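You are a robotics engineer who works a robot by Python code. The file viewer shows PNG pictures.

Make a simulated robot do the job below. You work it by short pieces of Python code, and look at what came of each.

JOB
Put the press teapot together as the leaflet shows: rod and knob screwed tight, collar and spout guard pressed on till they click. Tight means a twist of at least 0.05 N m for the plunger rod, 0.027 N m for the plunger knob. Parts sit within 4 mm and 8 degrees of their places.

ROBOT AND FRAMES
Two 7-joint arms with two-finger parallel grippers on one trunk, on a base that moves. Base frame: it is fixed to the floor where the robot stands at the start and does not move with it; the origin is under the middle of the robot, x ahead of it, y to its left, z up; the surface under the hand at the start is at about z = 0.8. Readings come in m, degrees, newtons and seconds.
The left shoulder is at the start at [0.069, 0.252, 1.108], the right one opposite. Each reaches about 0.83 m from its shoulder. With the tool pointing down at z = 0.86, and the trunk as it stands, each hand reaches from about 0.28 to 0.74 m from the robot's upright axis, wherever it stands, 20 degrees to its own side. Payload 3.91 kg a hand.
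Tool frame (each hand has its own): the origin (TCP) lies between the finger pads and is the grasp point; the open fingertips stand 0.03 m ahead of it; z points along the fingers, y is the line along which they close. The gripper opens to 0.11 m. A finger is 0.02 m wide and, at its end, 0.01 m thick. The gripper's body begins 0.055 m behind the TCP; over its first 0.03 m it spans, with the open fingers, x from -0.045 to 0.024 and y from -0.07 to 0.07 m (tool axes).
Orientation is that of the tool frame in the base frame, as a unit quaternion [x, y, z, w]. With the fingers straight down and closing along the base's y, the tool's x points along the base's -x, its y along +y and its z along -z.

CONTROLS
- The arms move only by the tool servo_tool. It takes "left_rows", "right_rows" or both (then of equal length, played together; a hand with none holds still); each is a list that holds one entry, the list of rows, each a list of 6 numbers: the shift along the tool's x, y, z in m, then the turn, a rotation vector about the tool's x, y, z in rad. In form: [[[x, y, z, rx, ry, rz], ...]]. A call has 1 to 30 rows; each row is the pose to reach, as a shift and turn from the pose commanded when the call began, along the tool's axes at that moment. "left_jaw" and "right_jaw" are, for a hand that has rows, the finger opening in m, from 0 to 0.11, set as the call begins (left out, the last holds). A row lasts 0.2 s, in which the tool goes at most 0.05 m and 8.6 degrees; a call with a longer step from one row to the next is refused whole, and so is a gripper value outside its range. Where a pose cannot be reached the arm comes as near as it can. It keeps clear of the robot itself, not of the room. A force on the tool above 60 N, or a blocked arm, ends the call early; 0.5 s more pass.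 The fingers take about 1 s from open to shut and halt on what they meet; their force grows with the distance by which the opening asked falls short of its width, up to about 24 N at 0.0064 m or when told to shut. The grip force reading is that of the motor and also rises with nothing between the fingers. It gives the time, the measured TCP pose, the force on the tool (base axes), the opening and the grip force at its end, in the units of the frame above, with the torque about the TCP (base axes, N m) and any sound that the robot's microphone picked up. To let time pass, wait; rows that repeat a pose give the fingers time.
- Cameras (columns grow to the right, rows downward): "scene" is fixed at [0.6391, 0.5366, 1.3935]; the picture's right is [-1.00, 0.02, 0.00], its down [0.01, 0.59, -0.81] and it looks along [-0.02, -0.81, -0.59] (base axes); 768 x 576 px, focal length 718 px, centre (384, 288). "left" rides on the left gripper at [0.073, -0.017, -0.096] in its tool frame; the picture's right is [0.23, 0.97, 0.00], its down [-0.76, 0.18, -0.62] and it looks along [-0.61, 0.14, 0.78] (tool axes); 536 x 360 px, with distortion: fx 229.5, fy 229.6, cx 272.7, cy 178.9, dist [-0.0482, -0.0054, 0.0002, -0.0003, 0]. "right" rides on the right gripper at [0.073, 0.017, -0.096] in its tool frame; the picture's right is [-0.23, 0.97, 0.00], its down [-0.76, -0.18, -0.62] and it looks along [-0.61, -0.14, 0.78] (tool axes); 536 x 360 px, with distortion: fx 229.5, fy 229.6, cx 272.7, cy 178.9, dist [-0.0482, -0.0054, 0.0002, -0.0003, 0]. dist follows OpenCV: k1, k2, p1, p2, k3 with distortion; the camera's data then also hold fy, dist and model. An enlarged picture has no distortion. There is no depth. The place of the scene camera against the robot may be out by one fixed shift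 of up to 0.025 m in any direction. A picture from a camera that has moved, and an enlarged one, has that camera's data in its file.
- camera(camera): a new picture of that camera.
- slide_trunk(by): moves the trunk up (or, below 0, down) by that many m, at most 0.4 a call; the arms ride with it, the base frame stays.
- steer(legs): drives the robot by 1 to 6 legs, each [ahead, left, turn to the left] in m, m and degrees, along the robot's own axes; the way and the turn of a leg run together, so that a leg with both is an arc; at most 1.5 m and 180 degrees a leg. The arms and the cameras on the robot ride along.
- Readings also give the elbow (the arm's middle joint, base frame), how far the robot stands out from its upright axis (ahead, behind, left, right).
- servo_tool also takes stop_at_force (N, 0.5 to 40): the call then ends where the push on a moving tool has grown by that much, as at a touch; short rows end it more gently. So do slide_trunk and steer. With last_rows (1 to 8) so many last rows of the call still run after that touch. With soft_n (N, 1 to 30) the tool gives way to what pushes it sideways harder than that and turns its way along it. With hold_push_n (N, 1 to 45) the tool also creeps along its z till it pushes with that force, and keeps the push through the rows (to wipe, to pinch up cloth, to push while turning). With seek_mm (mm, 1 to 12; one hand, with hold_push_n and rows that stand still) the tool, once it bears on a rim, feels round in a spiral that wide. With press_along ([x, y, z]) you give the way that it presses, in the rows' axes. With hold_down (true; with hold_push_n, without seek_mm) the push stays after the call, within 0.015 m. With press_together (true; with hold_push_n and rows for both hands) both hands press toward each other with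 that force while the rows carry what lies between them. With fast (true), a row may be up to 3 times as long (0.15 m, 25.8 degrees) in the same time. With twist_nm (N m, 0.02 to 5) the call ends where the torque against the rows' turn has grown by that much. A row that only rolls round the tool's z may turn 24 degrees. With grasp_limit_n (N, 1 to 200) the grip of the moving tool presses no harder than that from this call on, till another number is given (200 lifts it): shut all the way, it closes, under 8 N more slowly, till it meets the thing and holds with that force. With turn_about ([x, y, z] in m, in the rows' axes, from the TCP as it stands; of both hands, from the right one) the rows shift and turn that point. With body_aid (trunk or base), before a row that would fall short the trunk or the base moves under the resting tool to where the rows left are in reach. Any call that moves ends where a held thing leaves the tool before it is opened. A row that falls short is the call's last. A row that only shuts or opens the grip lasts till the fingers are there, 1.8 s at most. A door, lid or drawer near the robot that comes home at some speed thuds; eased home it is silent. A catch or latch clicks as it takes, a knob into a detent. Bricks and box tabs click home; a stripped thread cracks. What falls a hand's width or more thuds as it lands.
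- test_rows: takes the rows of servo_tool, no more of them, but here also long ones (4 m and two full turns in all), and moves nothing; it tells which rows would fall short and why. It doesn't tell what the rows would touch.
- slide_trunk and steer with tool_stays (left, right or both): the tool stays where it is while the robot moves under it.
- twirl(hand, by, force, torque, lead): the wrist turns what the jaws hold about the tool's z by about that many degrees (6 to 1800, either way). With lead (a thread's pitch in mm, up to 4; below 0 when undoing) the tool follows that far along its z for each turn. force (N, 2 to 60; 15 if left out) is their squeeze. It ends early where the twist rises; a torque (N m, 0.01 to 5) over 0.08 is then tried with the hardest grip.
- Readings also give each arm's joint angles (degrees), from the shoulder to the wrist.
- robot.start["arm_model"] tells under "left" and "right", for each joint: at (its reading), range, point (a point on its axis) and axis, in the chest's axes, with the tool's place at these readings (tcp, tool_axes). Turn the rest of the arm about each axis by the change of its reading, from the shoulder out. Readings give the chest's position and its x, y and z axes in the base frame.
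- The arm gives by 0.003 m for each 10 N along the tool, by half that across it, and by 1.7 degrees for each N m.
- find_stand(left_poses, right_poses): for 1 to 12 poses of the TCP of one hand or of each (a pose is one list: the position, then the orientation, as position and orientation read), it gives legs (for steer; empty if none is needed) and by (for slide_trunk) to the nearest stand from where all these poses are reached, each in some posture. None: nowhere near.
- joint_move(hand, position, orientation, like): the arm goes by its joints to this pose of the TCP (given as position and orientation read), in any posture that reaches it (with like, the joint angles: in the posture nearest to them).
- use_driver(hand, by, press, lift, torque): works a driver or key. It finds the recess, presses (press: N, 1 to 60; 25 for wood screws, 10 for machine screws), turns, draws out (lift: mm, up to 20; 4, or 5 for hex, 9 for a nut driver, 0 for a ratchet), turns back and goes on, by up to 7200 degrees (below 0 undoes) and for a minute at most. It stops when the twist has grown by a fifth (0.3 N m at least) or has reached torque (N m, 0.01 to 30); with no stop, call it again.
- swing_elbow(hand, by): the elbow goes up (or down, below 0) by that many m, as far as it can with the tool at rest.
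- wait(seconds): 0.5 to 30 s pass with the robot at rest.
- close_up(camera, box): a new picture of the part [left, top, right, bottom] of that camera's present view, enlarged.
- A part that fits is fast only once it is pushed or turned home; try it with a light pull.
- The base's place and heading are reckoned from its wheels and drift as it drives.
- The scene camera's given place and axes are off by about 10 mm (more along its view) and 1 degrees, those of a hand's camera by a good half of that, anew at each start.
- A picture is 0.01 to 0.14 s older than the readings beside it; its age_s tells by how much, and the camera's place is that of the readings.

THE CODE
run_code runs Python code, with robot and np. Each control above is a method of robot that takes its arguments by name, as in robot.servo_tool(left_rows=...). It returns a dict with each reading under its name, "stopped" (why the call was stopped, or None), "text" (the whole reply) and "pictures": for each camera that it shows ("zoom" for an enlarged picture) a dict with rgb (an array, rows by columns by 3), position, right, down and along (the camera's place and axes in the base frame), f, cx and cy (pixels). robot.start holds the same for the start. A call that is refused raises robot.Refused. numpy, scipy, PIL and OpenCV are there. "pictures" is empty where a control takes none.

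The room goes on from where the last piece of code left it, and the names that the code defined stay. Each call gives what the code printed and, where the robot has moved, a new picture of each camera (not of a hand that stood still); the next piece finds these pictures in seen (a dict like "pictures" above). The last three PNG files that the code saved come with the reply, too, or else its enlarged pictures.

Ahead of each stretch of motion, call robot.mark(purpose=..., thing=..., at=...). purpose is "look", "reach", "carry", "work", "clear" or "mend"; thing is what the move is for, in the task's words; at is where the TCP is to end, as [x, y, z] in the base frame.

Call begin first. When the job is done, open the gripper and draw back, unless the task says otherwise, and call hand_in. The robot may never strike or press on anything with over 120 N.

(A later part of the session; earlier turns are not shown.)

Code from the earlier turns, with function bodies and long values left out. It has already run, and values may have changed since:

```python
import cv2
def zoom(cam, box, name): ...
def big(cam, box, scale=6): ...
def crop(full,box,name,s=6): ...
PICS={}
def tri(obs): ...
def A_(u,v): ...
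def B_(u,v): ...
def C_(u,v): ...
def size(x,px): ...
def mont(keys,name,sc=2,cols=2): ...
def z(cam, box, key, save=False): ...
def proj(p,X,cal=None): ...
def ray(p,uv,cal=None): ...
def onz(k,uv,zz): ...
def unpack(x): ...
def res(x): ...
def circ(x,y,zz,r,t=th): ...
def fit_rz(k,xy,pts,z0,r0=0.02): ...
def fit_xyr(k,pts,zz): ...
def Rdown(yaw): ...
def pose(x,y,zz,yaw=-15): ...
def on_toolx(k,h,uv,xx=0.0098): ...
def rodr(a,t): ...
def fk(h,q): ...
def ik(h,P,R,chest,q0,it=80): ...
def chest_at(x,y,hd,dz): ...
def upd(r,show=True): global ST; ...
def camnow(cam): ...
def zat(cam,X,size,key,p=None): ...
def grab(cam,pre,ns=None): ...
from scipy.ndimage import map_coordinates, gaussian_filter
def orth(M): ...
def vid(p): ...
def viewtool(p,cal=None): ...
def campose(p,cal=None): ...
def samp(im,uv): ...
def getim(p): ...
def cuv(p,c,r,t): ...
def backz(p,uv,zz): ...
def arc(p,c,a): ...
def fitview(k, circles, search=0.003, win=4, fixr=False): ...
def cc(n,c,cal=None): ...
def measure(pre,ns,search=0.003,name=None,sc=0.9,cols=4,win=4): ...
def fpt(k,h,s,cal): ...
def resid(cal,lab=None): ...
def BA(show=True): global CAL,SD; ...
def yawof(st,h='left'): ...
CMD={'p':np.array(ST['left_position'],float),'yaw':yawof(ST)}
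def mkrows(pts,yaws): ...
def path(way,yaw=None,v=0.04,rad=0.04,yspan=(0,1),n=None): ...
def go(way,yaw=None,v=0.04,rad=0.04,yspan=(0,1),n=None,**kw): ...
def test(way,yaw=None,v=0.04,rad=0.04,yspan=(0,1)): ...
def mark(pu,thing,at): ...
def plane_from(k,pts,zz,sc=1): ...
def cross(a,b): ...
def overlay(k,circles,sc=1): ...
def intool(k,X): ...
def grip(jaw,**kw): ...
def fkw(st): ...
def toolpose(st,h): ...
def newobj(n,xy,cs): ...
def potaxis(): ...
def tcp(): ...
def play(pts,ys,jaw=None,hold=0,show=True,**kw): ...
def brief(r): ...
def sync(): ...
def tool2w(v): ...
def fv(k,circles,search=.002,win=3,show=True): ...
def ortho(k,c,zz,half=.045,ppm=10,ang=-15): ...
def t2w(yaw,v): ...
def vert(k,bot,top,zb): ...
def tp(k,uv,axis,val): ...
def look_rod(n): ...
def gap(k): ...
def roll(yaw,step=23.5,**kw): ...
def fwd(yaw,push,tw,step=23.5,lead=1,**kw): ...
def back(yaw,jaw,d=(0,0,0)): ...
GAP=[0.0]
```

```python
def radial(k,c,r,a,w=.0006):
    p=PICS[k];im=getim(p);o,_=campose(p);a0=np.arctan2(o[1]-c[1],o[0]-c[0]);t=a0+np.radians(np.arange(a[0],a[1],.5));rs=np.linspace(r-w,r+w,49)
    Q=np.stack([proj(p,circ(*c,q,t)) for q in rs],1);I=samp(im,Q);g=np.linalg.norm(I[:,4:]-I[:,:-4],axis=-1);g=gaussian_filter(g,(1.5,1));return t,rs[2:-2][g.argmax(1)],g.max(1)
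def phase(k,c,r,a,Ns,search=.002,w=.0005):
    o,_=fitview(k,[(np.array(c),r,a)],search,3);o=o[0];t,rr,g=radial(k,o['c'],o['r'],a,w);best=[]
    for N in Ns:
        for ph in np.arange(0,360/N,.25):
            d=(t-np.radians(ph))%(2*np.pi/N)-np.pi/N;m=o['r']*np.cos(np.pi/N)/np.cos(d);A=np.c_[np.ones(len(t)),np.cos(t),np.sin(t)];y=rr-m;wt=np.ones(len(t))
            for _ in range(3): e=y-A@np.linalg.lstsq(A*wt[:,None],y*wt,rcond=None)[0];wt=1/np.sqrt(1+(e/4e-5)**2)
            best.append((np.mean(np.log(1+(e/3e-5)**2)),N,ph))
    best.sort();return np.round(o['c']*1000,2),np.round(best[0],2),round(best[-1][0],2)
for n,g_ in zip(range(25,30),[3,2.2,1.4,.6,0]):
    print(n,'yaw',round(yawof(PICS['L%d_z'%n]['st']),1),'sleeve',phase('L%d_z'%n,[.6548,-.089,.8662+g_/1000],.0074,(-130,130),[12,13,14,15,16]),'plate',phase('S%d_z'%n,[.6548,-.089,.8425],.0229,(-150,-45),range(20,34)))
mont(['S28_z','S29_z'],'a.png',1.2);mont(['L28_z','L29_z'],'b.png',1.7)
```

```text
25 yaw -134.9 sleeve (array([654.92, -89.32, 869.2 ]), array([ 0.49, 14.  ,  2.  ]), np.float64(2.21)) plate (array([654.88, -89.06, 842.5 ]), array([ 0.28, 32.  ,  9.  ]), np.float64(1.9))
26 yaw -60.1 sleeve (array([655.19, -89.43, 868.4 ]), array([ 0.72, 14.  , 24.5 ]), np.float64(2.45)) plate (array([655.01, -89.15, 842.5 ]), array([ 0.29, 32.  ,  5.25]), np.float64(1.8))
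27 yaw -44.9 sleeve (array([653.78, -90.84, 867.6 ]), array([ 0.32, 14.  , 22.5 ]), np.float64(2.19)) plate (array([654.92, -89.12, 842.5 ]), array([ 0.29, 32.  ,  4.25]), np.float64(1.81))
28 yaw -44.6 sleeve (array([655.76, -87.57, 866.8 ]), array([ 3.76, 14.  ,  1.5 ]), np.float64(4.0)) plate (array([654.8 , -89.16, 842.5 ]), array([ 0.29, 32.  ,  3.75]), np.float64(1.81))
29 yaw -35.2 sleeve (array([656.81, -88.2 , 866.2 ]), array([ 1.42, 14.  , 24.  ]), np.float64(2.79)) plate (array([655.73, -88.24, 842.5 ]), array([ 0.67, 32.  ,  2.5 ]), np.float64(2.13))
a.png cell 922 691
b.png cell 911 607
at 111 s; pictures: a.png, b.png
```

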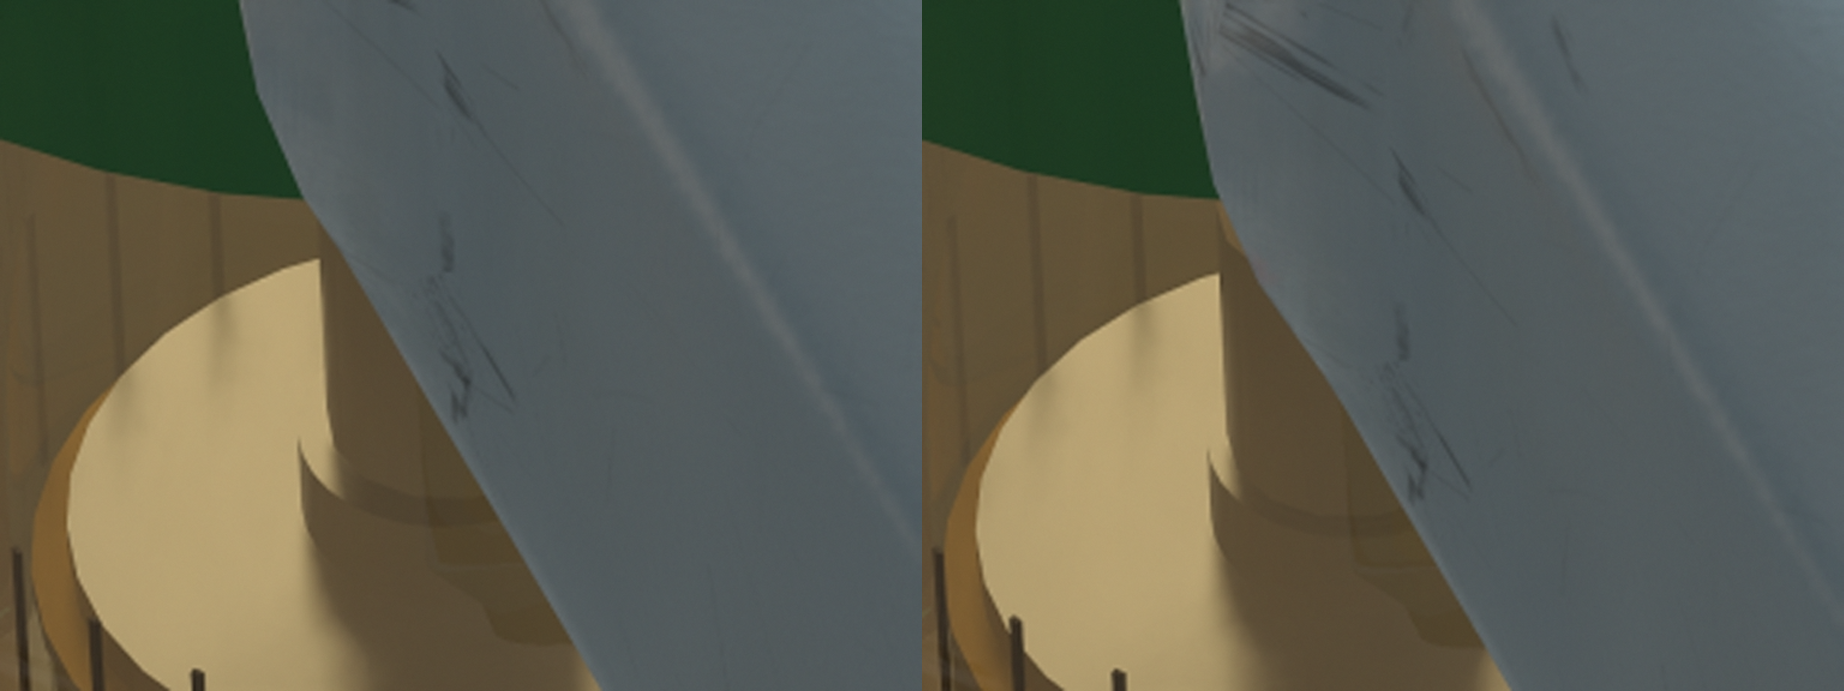

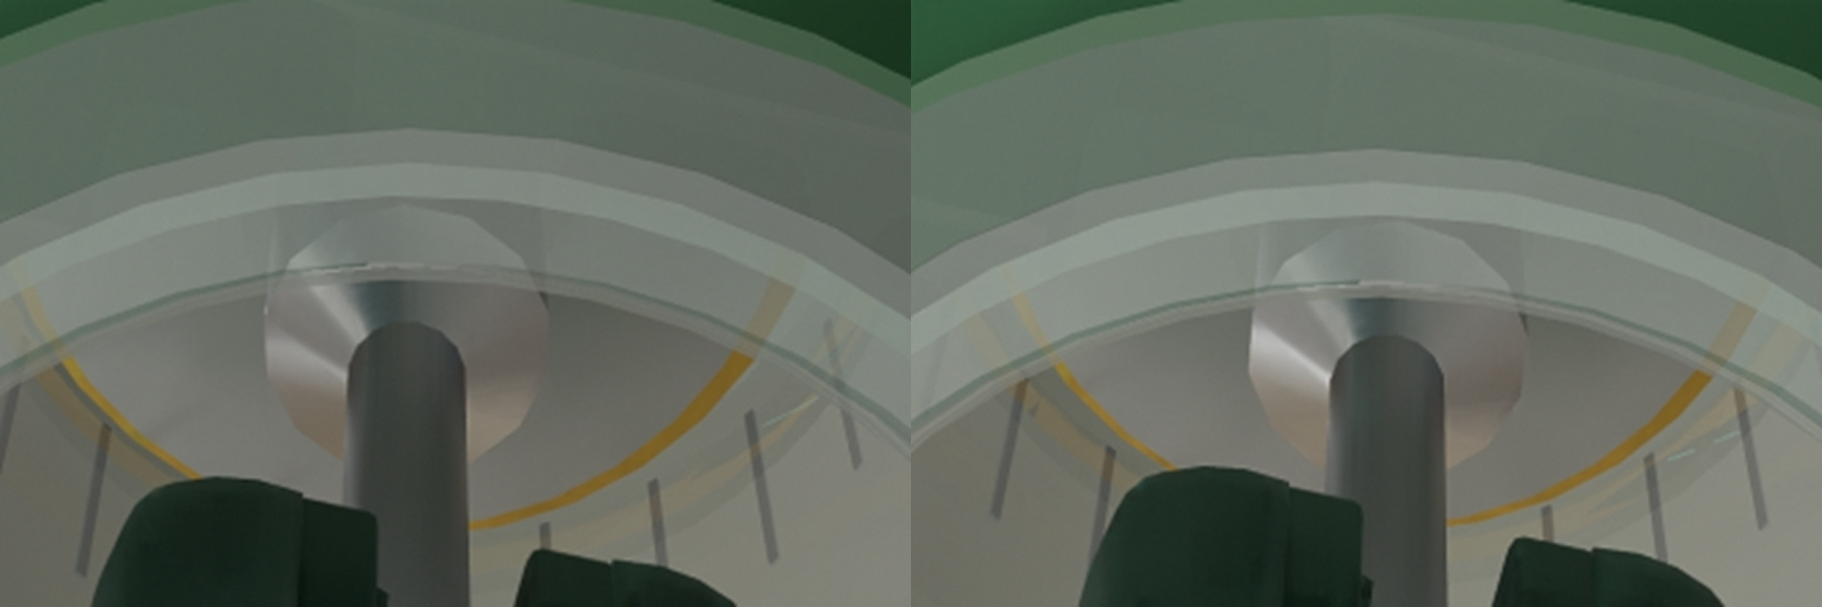

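```python
r=fwd(-59,22,.09,step=4,lead=4)
look_rod(30);gap('S30_z');print(phase('S30_z',[.6556,-.088,.8425],.0229,(-150,-45),[32]),phase('L30_z',[.6556,-.088,.8662],.0074,(-130,130),[14]))
```

```text
t 113.3 tcp [ 0.6558 -0.0878  0.9288] yaw -59.3 lean [ 0.32 -0.32] F [0.1, 0.7, 18.4] T [-0.07, 0.03, 0.02] w 0.0051 24.4 q [98.8, 58.0, -63.3, 119.8, -95.1, 102.8, -158.4]
   fk-cmd [0. 0. 0.] 0.0
a.png cell 922 691
S30_z plate [655.69 -88.33 842.5 ] sleeve (array([656.31, -88.63, 848.5 ]), np.float64(14.64), np.float64(0.39))
(array([655.8 , -88.38, 842.5 ]), array([ 0.64, 32.  ,  2.25]), np.float64(1.54)) (array([656.31, -88.3 , 866.2 ]), array([ 1.86, 14.  ,  4.75]), np.float64(2.86))
at 113 s; pictures: scene, left, a.png
```

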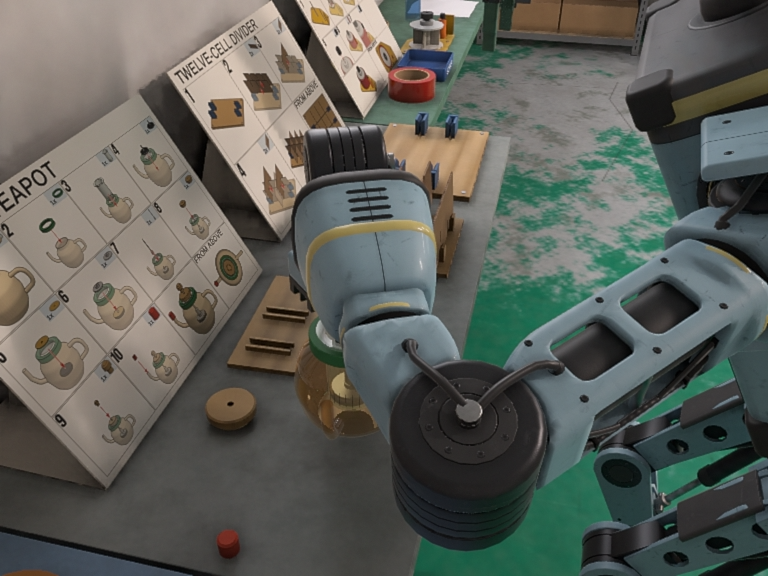

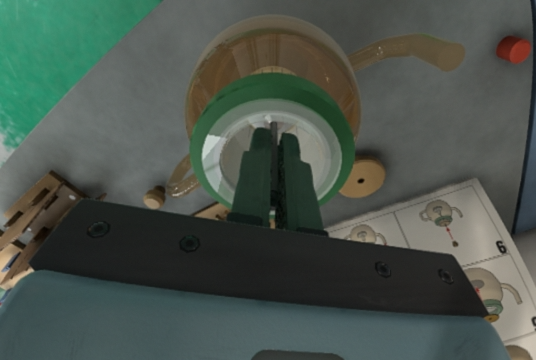

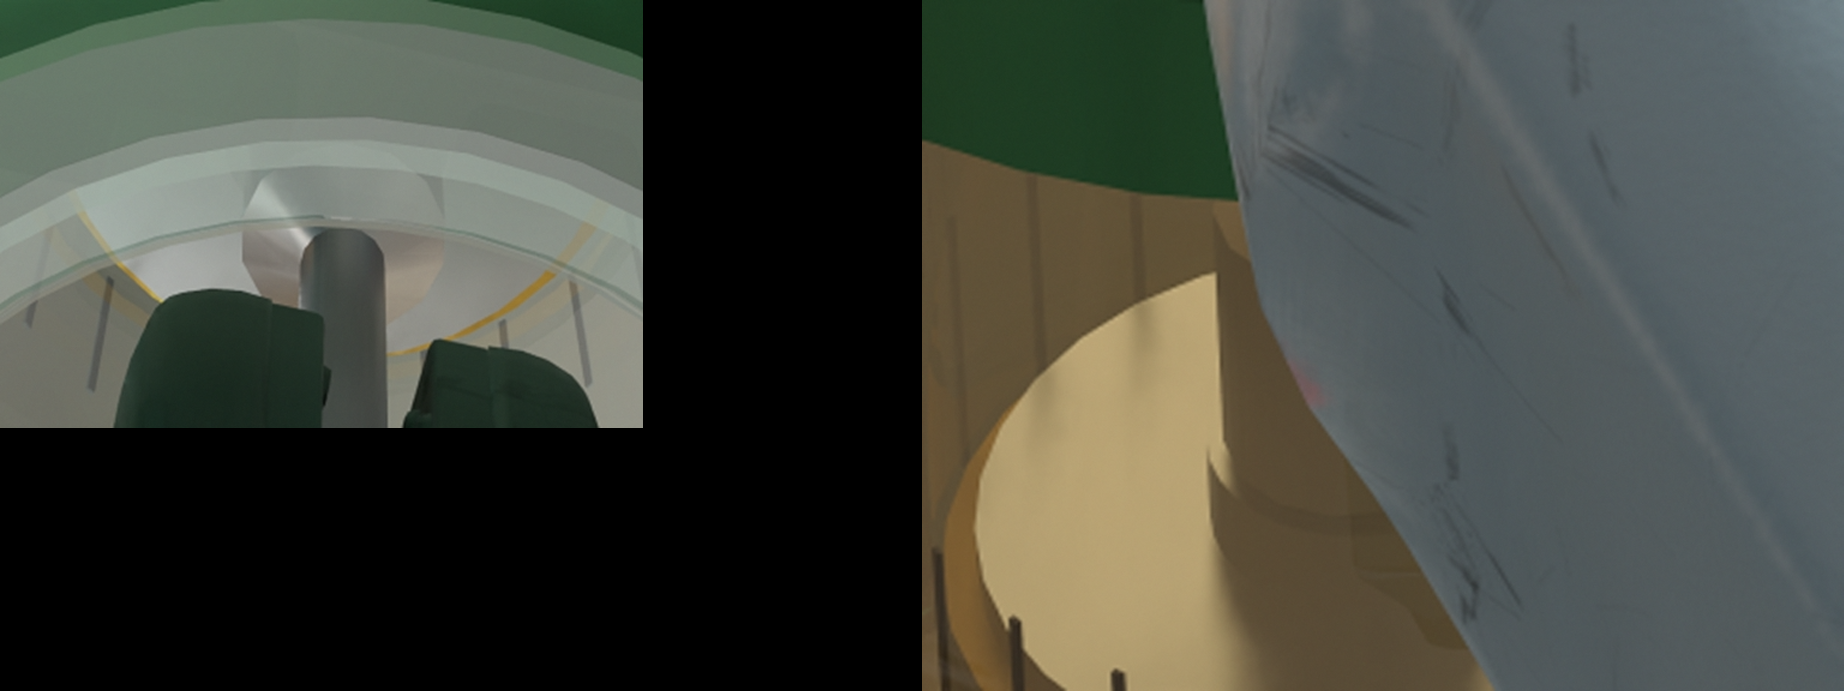

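```python
def enh(im):
    g=im.astype(np.float32);lo,hi=np.percentile(g,[1,99.5]);return np.clip((g-lo)/(hi-lo)*255,0,255).astype(np.uint8)
ims=[]
for n,g_,c in zip(range(25,31),[3,2.2,1.4,.6,0,0],[(654.9,-89.3),(655.2,-89.4),(653.8,-90.8),(654,-90.8),(656.8,-88.2),(656.3,-88.3)]):
    ims.append(enh(ortho('L%d_z'%n,np.array(c)/1000,.8662+g_/1000,half=.0095,ppm=32,ang=0)))
mont(ims,'a.png',1,3)
mont([enh(PICS['S%d_z'%n]['rgb'][150:480,220:420]) for n in range(27,31)],'b.png',2.3,4)
```

```text
a.png cell 608 608
b.png cell 460 759
at 113 s; pictures: a.png, b.png
```

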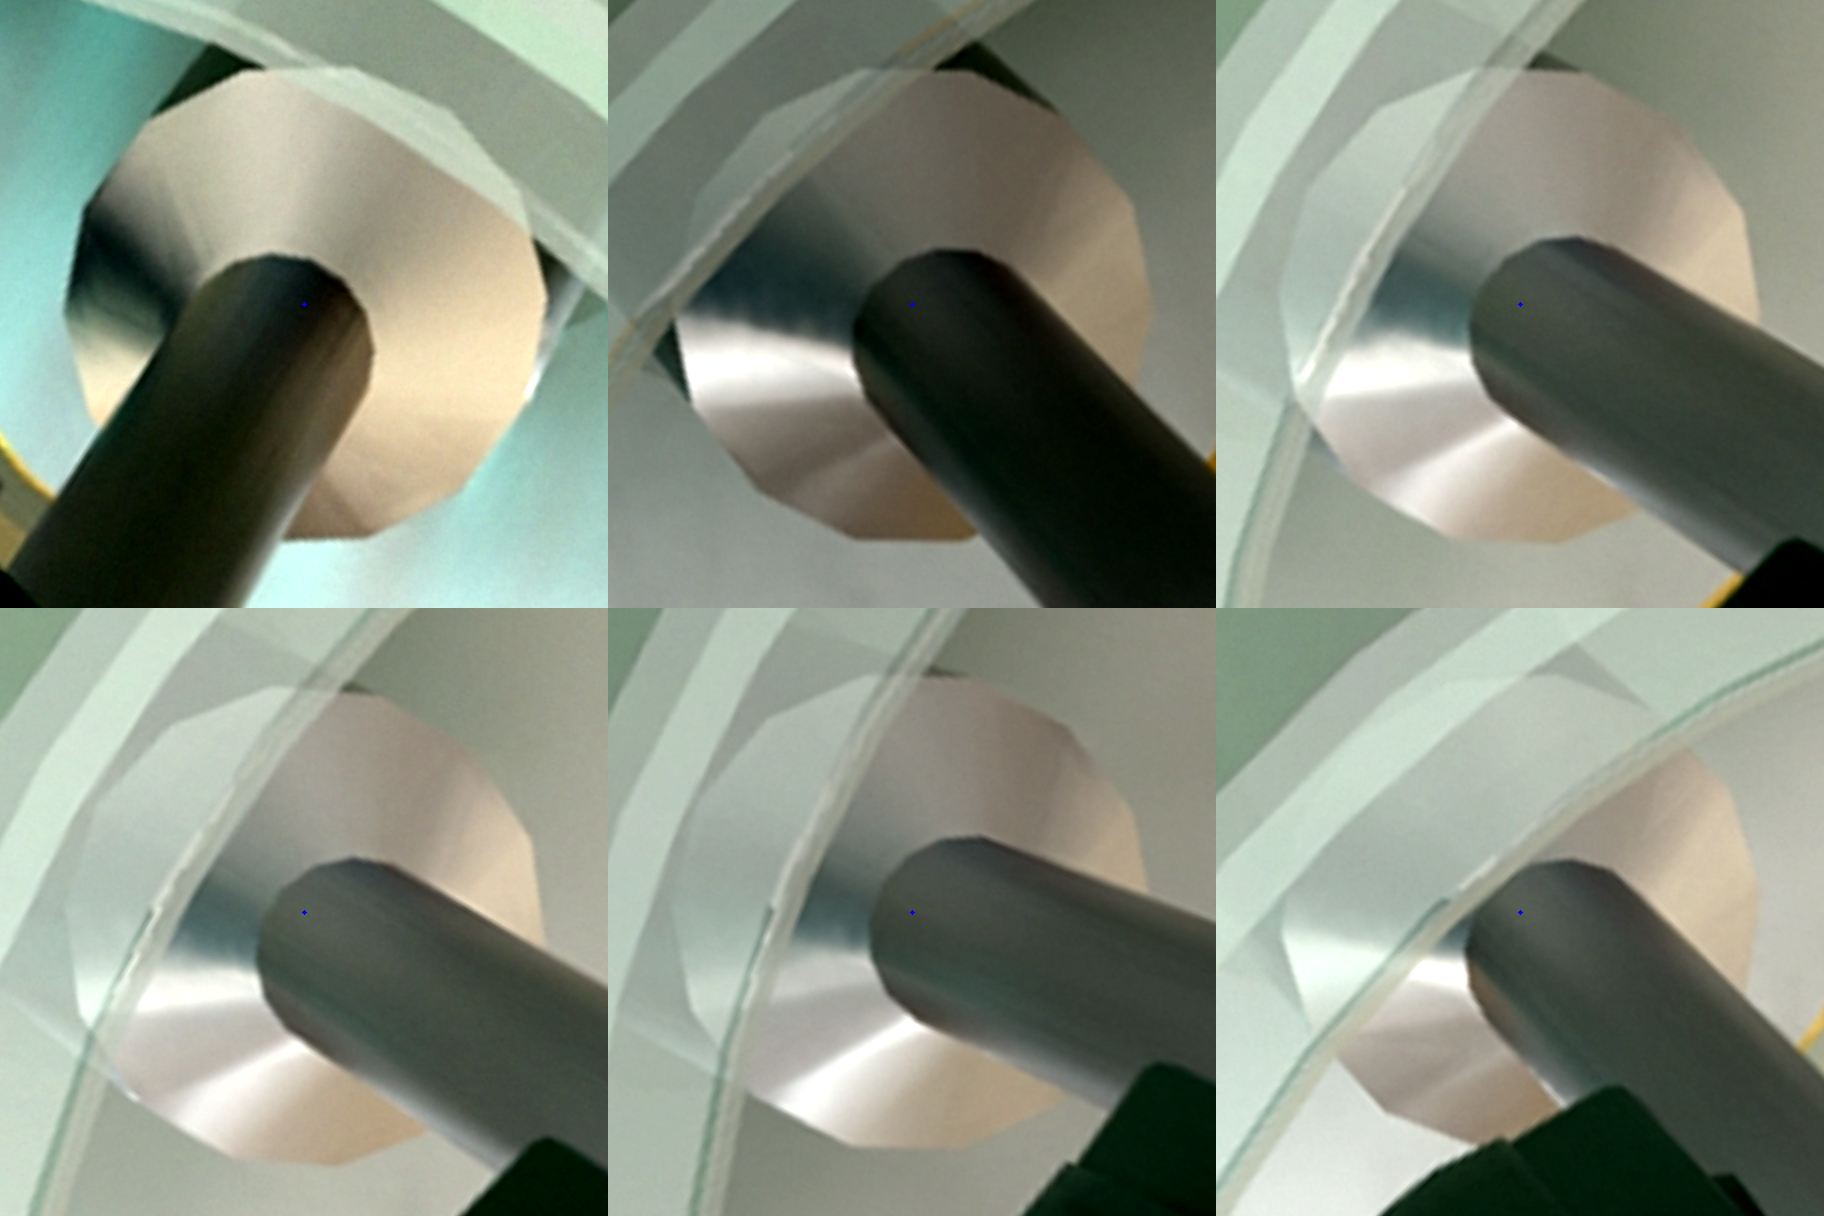

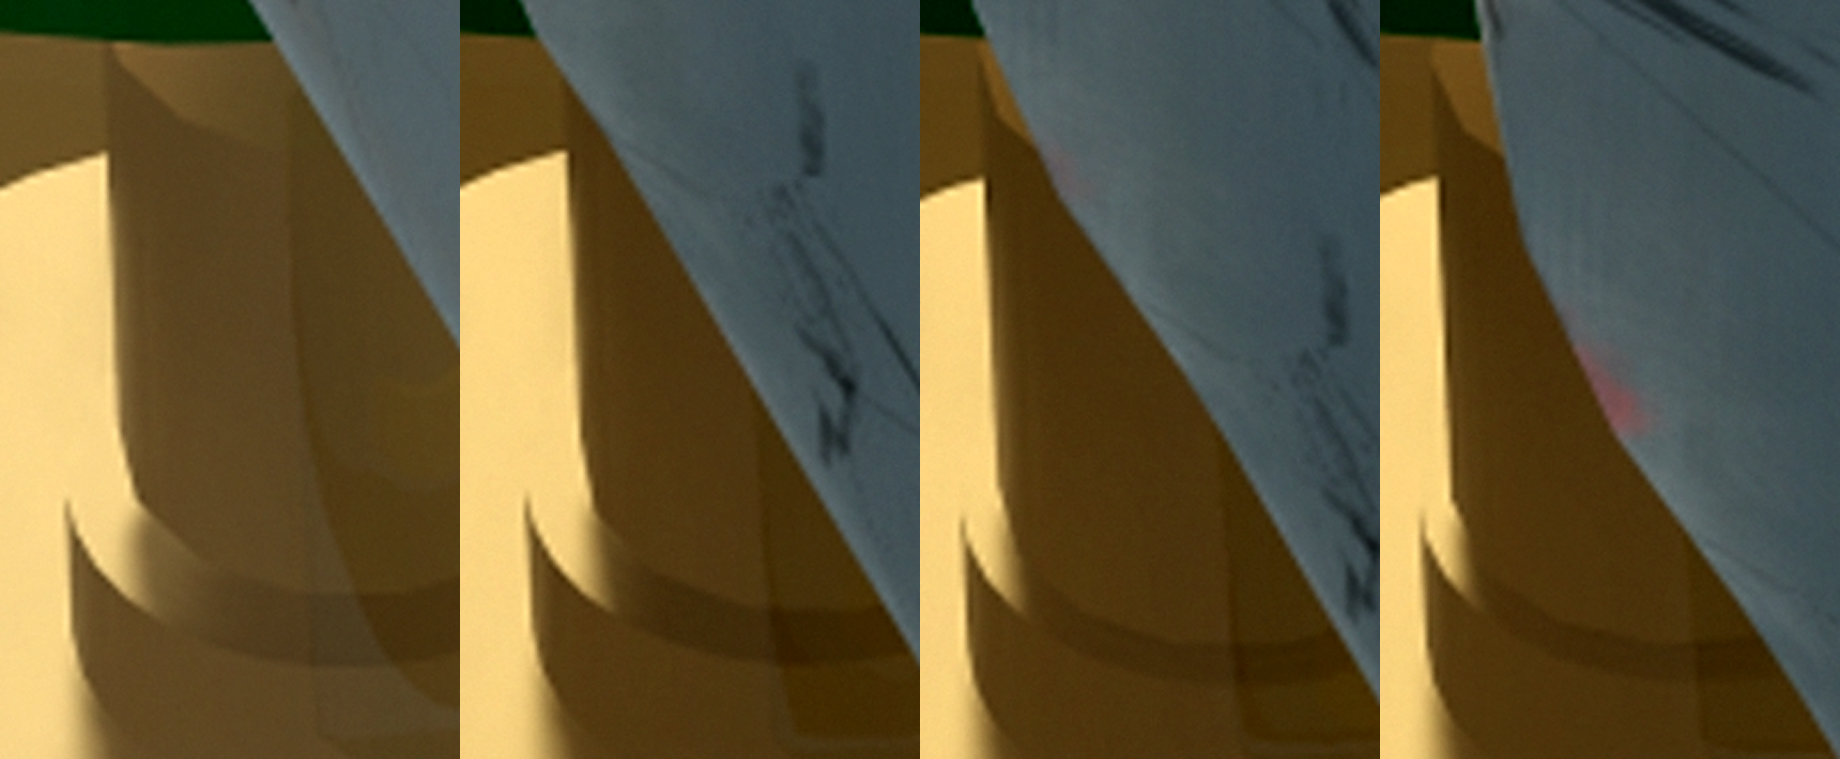

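```python
back(220,.013,np.array([0,0,.011]))
zat('left',[.6555,-.0885,.952],.03,'L31_top');look_rod(31)
X=onz('L31_top',proj(PICS['L31_top'],[.6555,-.0885,.952])[0],.952);VIS=[];fv('L31_top',[(X,.00155,None)],.003,3)
print(phase('S31_z',[.6556,-.088,.8425],.0229,(-150,-45),[32]));fv('L31_z',[(np.array([.6556,-.0885,.8662]),.0074,(-130,130))],.002,3)
mont(VIS,'b.png',1.5)
```

```text
t 116.4 tcp [ 0.6568 -0.089   0.9307] yaw -139.8 lean [-0.39 -0.25] F [-0.5, 0.5, 0.5] T [-0.02, 0.0, -0.01] w 0.0133 0.0 q [97.5, 57.4, -61.3, 119.5, -94.8, 104.2, 121.1]
   fk-cmd [ 0.99 -1.14 -9.09] 0.24
a.png cell 922 691
L31_top (array([656.62, -90.21, 952.  ]), 'dia 3.02 q 0.89', array([ -1.08,   0.84, -21.32]))
(array([655.67, -88.72, 842.5 ]), array([ 0.57, 32.  ,  2.5 ]), np.float64(1.56))
L31_z (array([656.53, -89.96, 866.2 ]), 'dia 14.76 q 0.66', array([-0.29,  0.68, 64.48]))
b.png cell 804 536
at 116 s; pictures: scene, left, a.png, b.png
```

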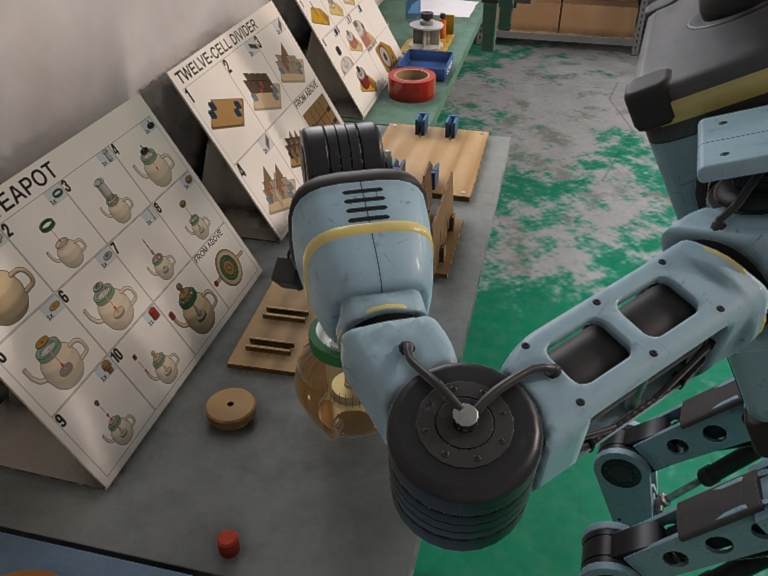

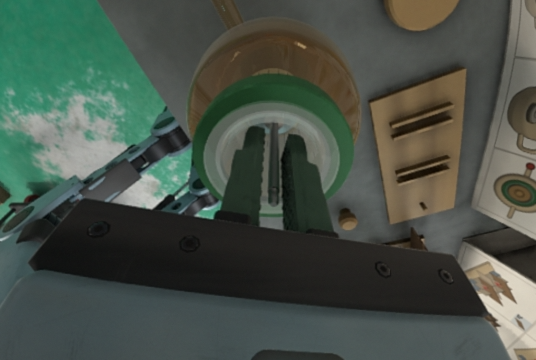

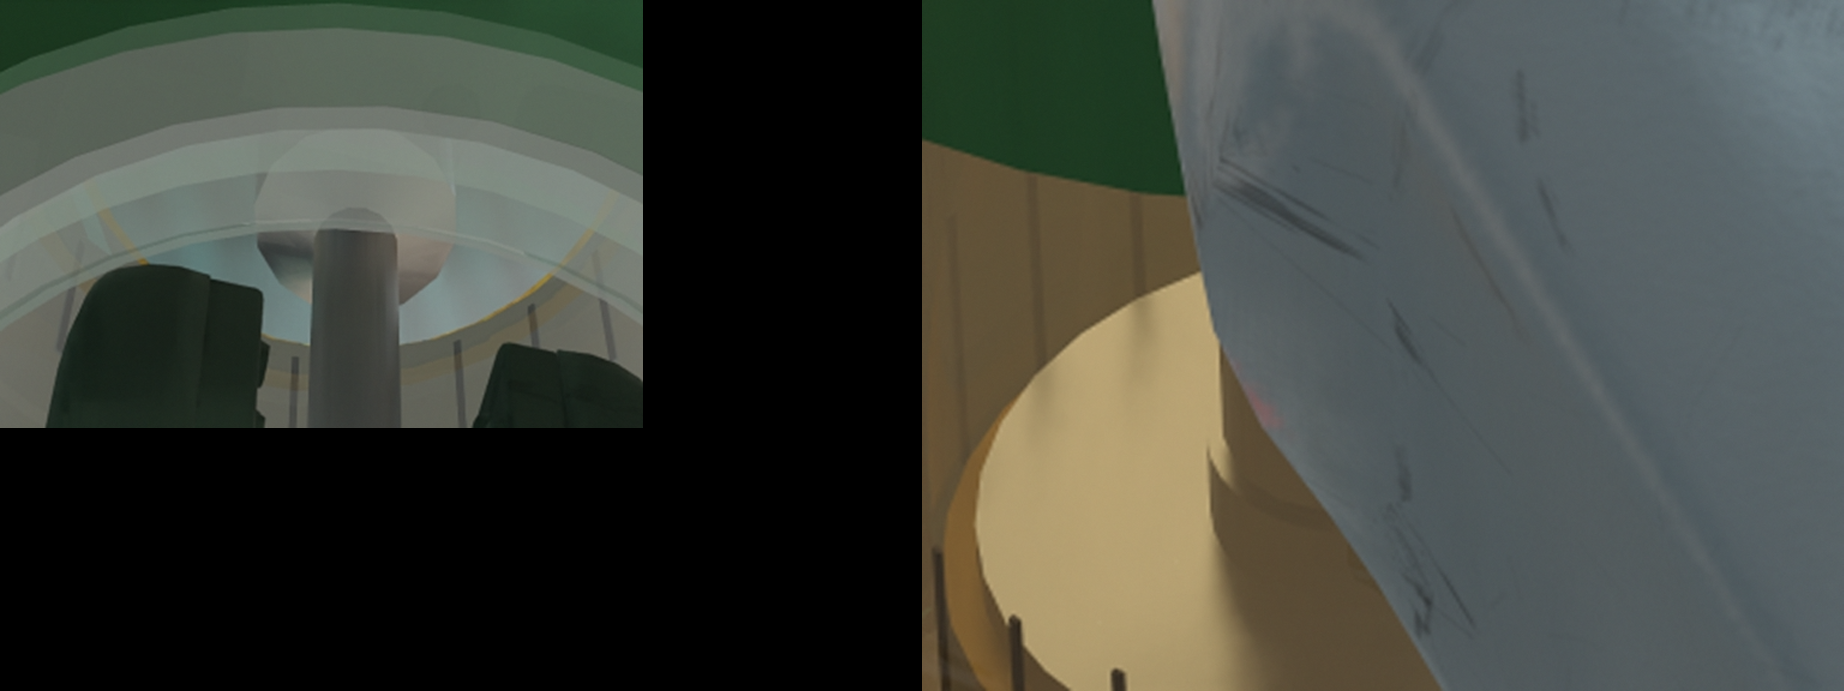

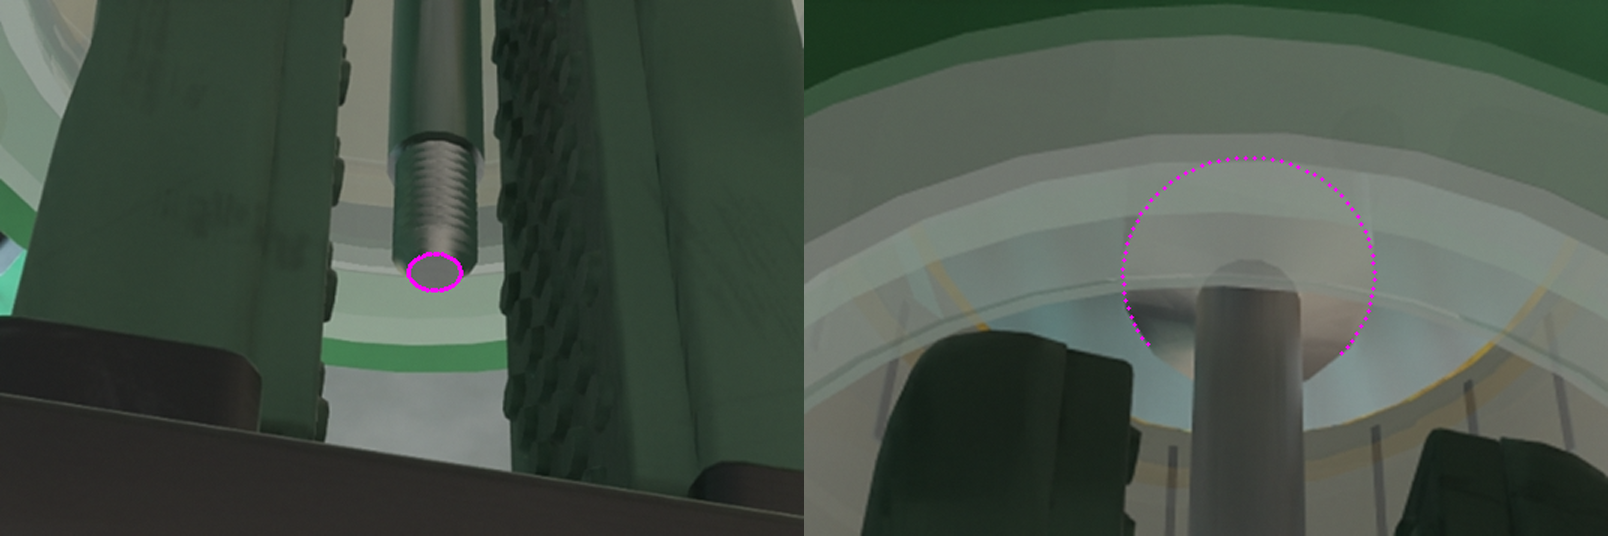

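```python
def fwd(yaw,push,tw,step=23.5,lead=1,d=(0,0,0),jaw=0.0,**kw):
    y0=CMD['yaw'];n=int(np.ceil(abs(yaw-y0)/step));ys=np.r_[[y0]*lead,np.linspace(y0,yaw,n+1)[1:]]
    if tw: kw['twist_nm']=tw
    return play([CMD['p']+d]*len(ys),ys,jaw=jaw,hold_push_n=push,**kw)
sync()
r=fwd(-20,7,.06,step=9,lead=2,d=tool2w([-.0006,.00075,0]))
look_rod(32);gap('S32_z');print(phase('S32_z',[.6556,-.0885,.8425],.0229,(-150,-45),[32]),phase('L32_z',[.656,-.089,.866],.0074,(-130,130),[14]))
```

```text
t 122.6 tcp [ 0.6559 -0.0904  0.929 ] yaw -20.0 lean [ 0.09 -0.18] F [-0.8, -0.3, 7.4] T [-0.02, -0.01, -0.01] w 0.0049 23.6 q [98.2, 57.5, -62.4, 119.7, -95.1, 103.6, -118.9]
   fk-cmd [0. 0. 0.] 0.0
a.png cell 922 691
S32_z plate [655.43 -89.09 842.5 ] sleeve (array([656.44, -88.49, 848.5 ]), np.float64(14.0), np.float64(0.2))
(array([655.38, -89.09, 842.5 ]), array([ 0.46, 32.  ,  1.5 ]), np.float64(1.49)) (array([655.92, -90.49, 866.  ]), array([ 1.83, 14.  , 21.  ]), np.float64(2.76))
at 123 s; pictures: scene, left, a.png
```

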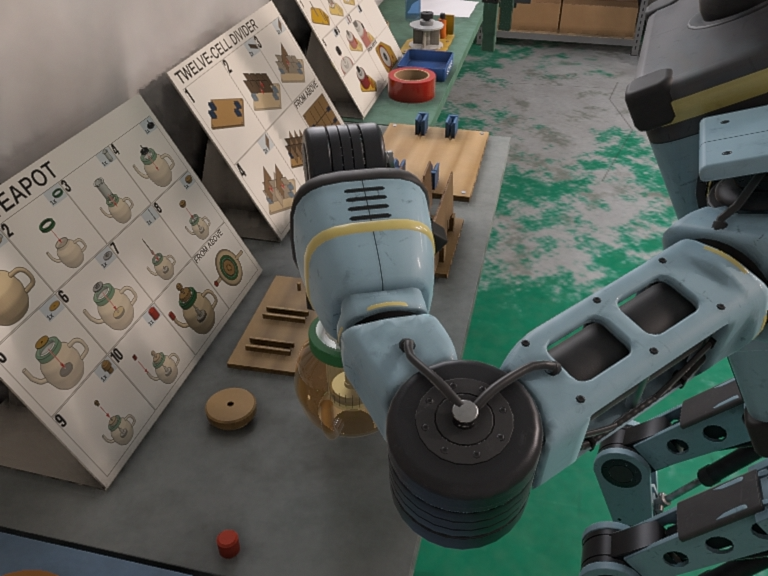

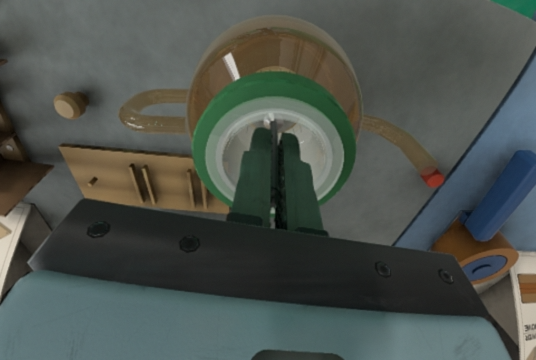

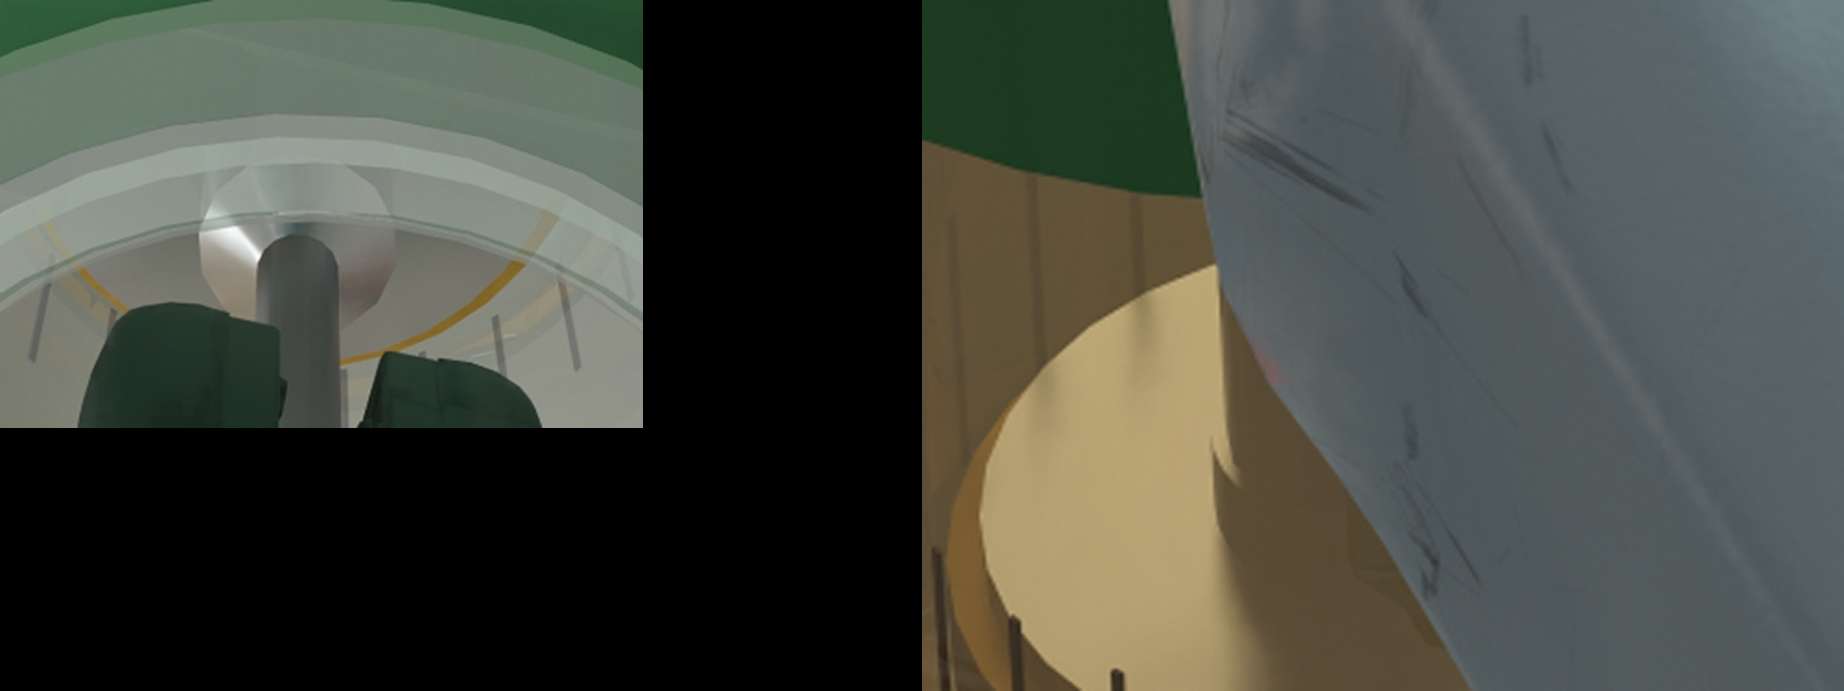

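```python
def enh2(im,lo=50,hi=110):
    g=cv2.cvtColor(im,cv2.COLOR_RGB2GRAY).astype(np.float32);g=np.clip((g-lo)/(hi-lo)*255,0,255).astype(np.uint8);return np.dstack([g]*3)
mont([enh2(PICS['S%d_z'%n]['rgb'][330:480,230:420]) for n in range(25,33)],'b.png',2.4,4)
```

```text
b.png cell 456 360
at 123 s; pictures: b.png
```

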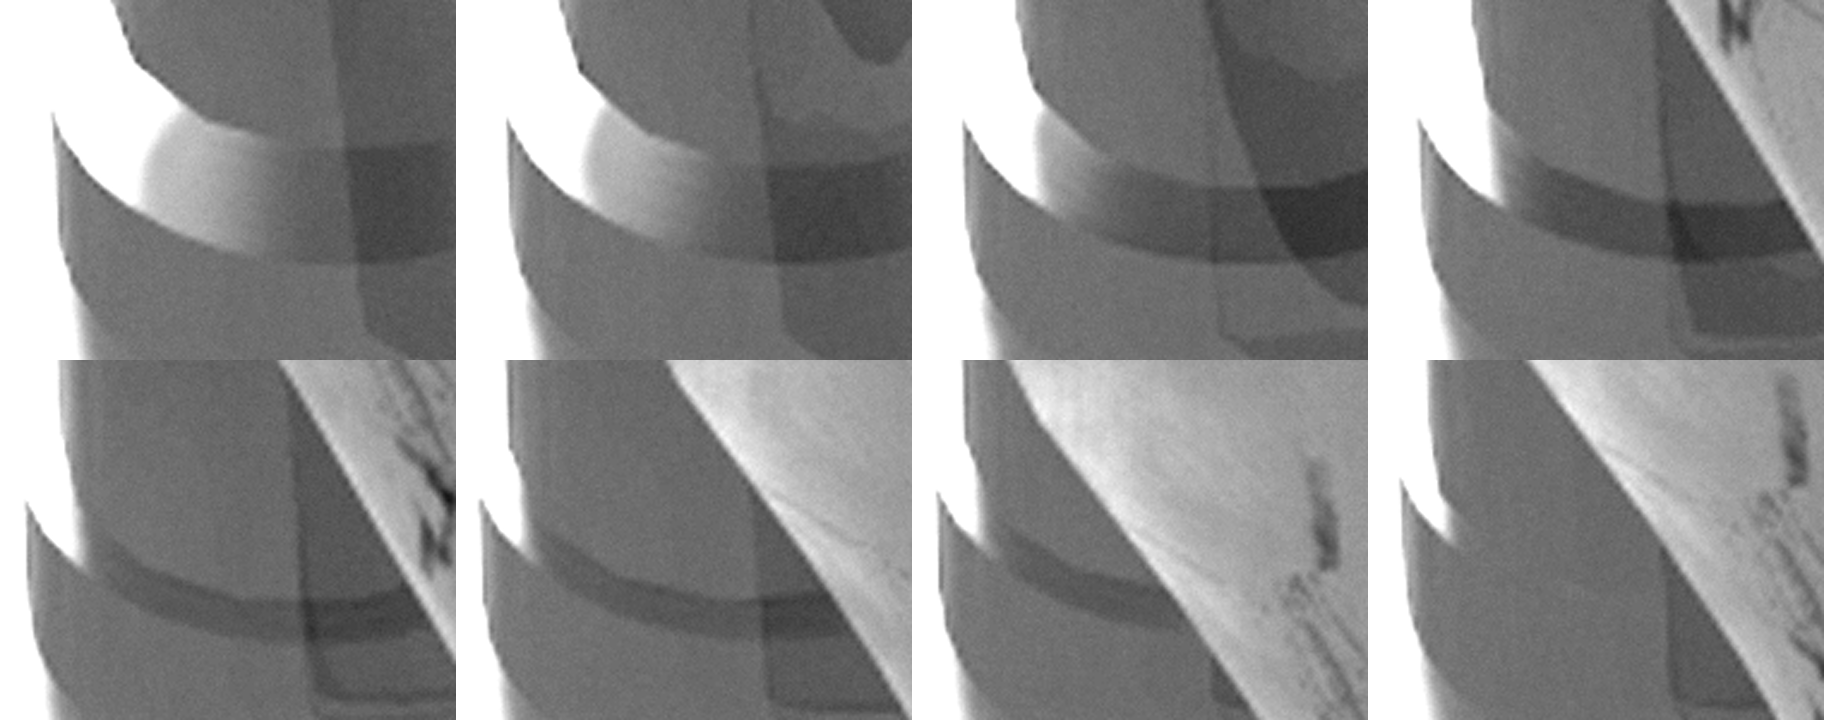

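```python
back(150,.013,np.array([0,.0006,.005]))
sync()
r=fwd(-20,7,.06,step=7,lead=2)
look_rod(33);print(phase('S33_z',[.6556,-.0885,.8425],.0229,(-150,-45),[32]),phase('L33_z',[.656,-.089,.866],.0074,(-130,130),[14]))
```

```text
t 124.7 tcp [ 0.6563 -0.0887  0.9313] yaw 149.9 lean [-0.13 -0.22] F [-0.6, 0.5, -0.4] T [0.01, -0.01, -0.05] w 0.0128 0.1 q [98.6, 57.8, -62.4, 119.7, -94.5, 103.7, 50.9]
   fk-cmd [ 0.35  1.08 -2.73] -0.07
t 129.7 tcp [ 0.6572 -0.0894  0.9299] yaw 71.1 lean [-0.07 -0.12] F [-0.7, -0.7, 0.8] T [0.02, 0.0, 0.0] w 0.0048 24.1 q [98.5, 57.6, -62.5, 119.5, -94.8, 103.7, -28.0]
   | stopped in row 15 (left hand): the torque grew by the amount asked; the commanded pose is now the measured one
   fk-cmd [0. 0. 0.] 0.0
a.png cell 922 691
(array([655.95, -89.04, 842.5 ]), array([ 0.57, 32.  ,  6.5 ]), np.float64(1.63)) (array([656.74, -90.43, 866.  ]), array([ 0.54, 14.  , 12.25]), np.float64(2.3))
at 130 s; pictures: scene, left, a.png
```

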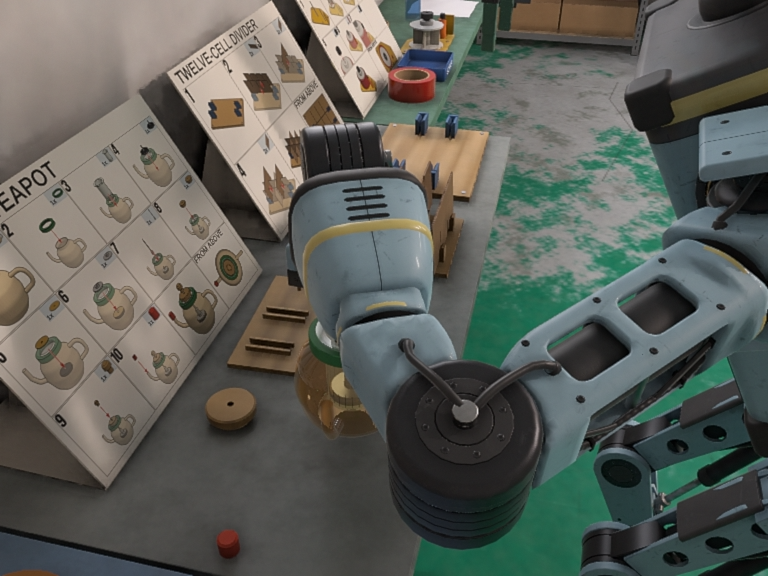

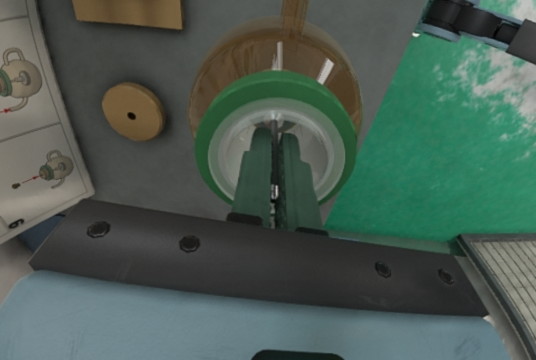

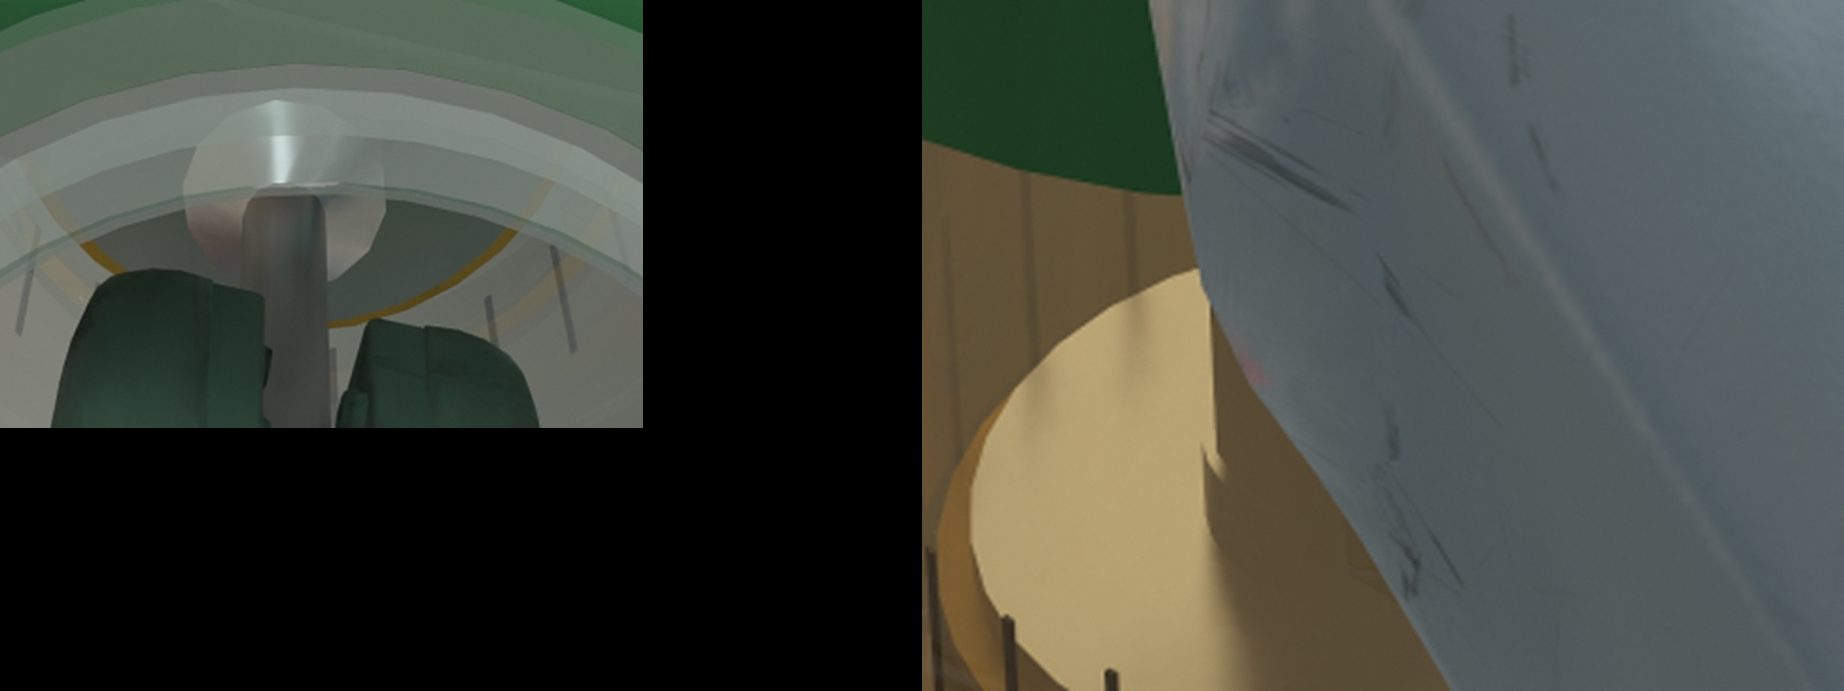

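```python
r=fwd(31,8,.075,step=5,lead=3)
look_rod(34);print(phase('S34_z',[.6556,-.0885,.8425],.0229,(-150,-45),[32]),phase('L34_z',[.6565,-.090,.866],.0074,(-130,130),[14]))
```

```text
t 132.8 tcp [ 0.6573 -0.0896  0.9295] yaw 31.2 lean [-0.1  -0.34] F [-0.1, -0.2, 7.1] T [0.05, 0.07, 0.05] w 0.0048 23.8 q [98.4, 57.7, -62.5, 119.4, -94.8, 103.4, -68.1]
   fk-cmd [0. 0. 0.] 0.0
a.png cell 922 691
(array([655.8, -89.1, 842.5]), array([ 0.51, 32.  ,  4.  ]), np.float64(1.47)) (array([656.86, -90.03, 866.  ]), array([ 0.53, 14.  ,  8.25]), np.float64(2.25))
at 133 s; pictures: scene, left, a.png
```

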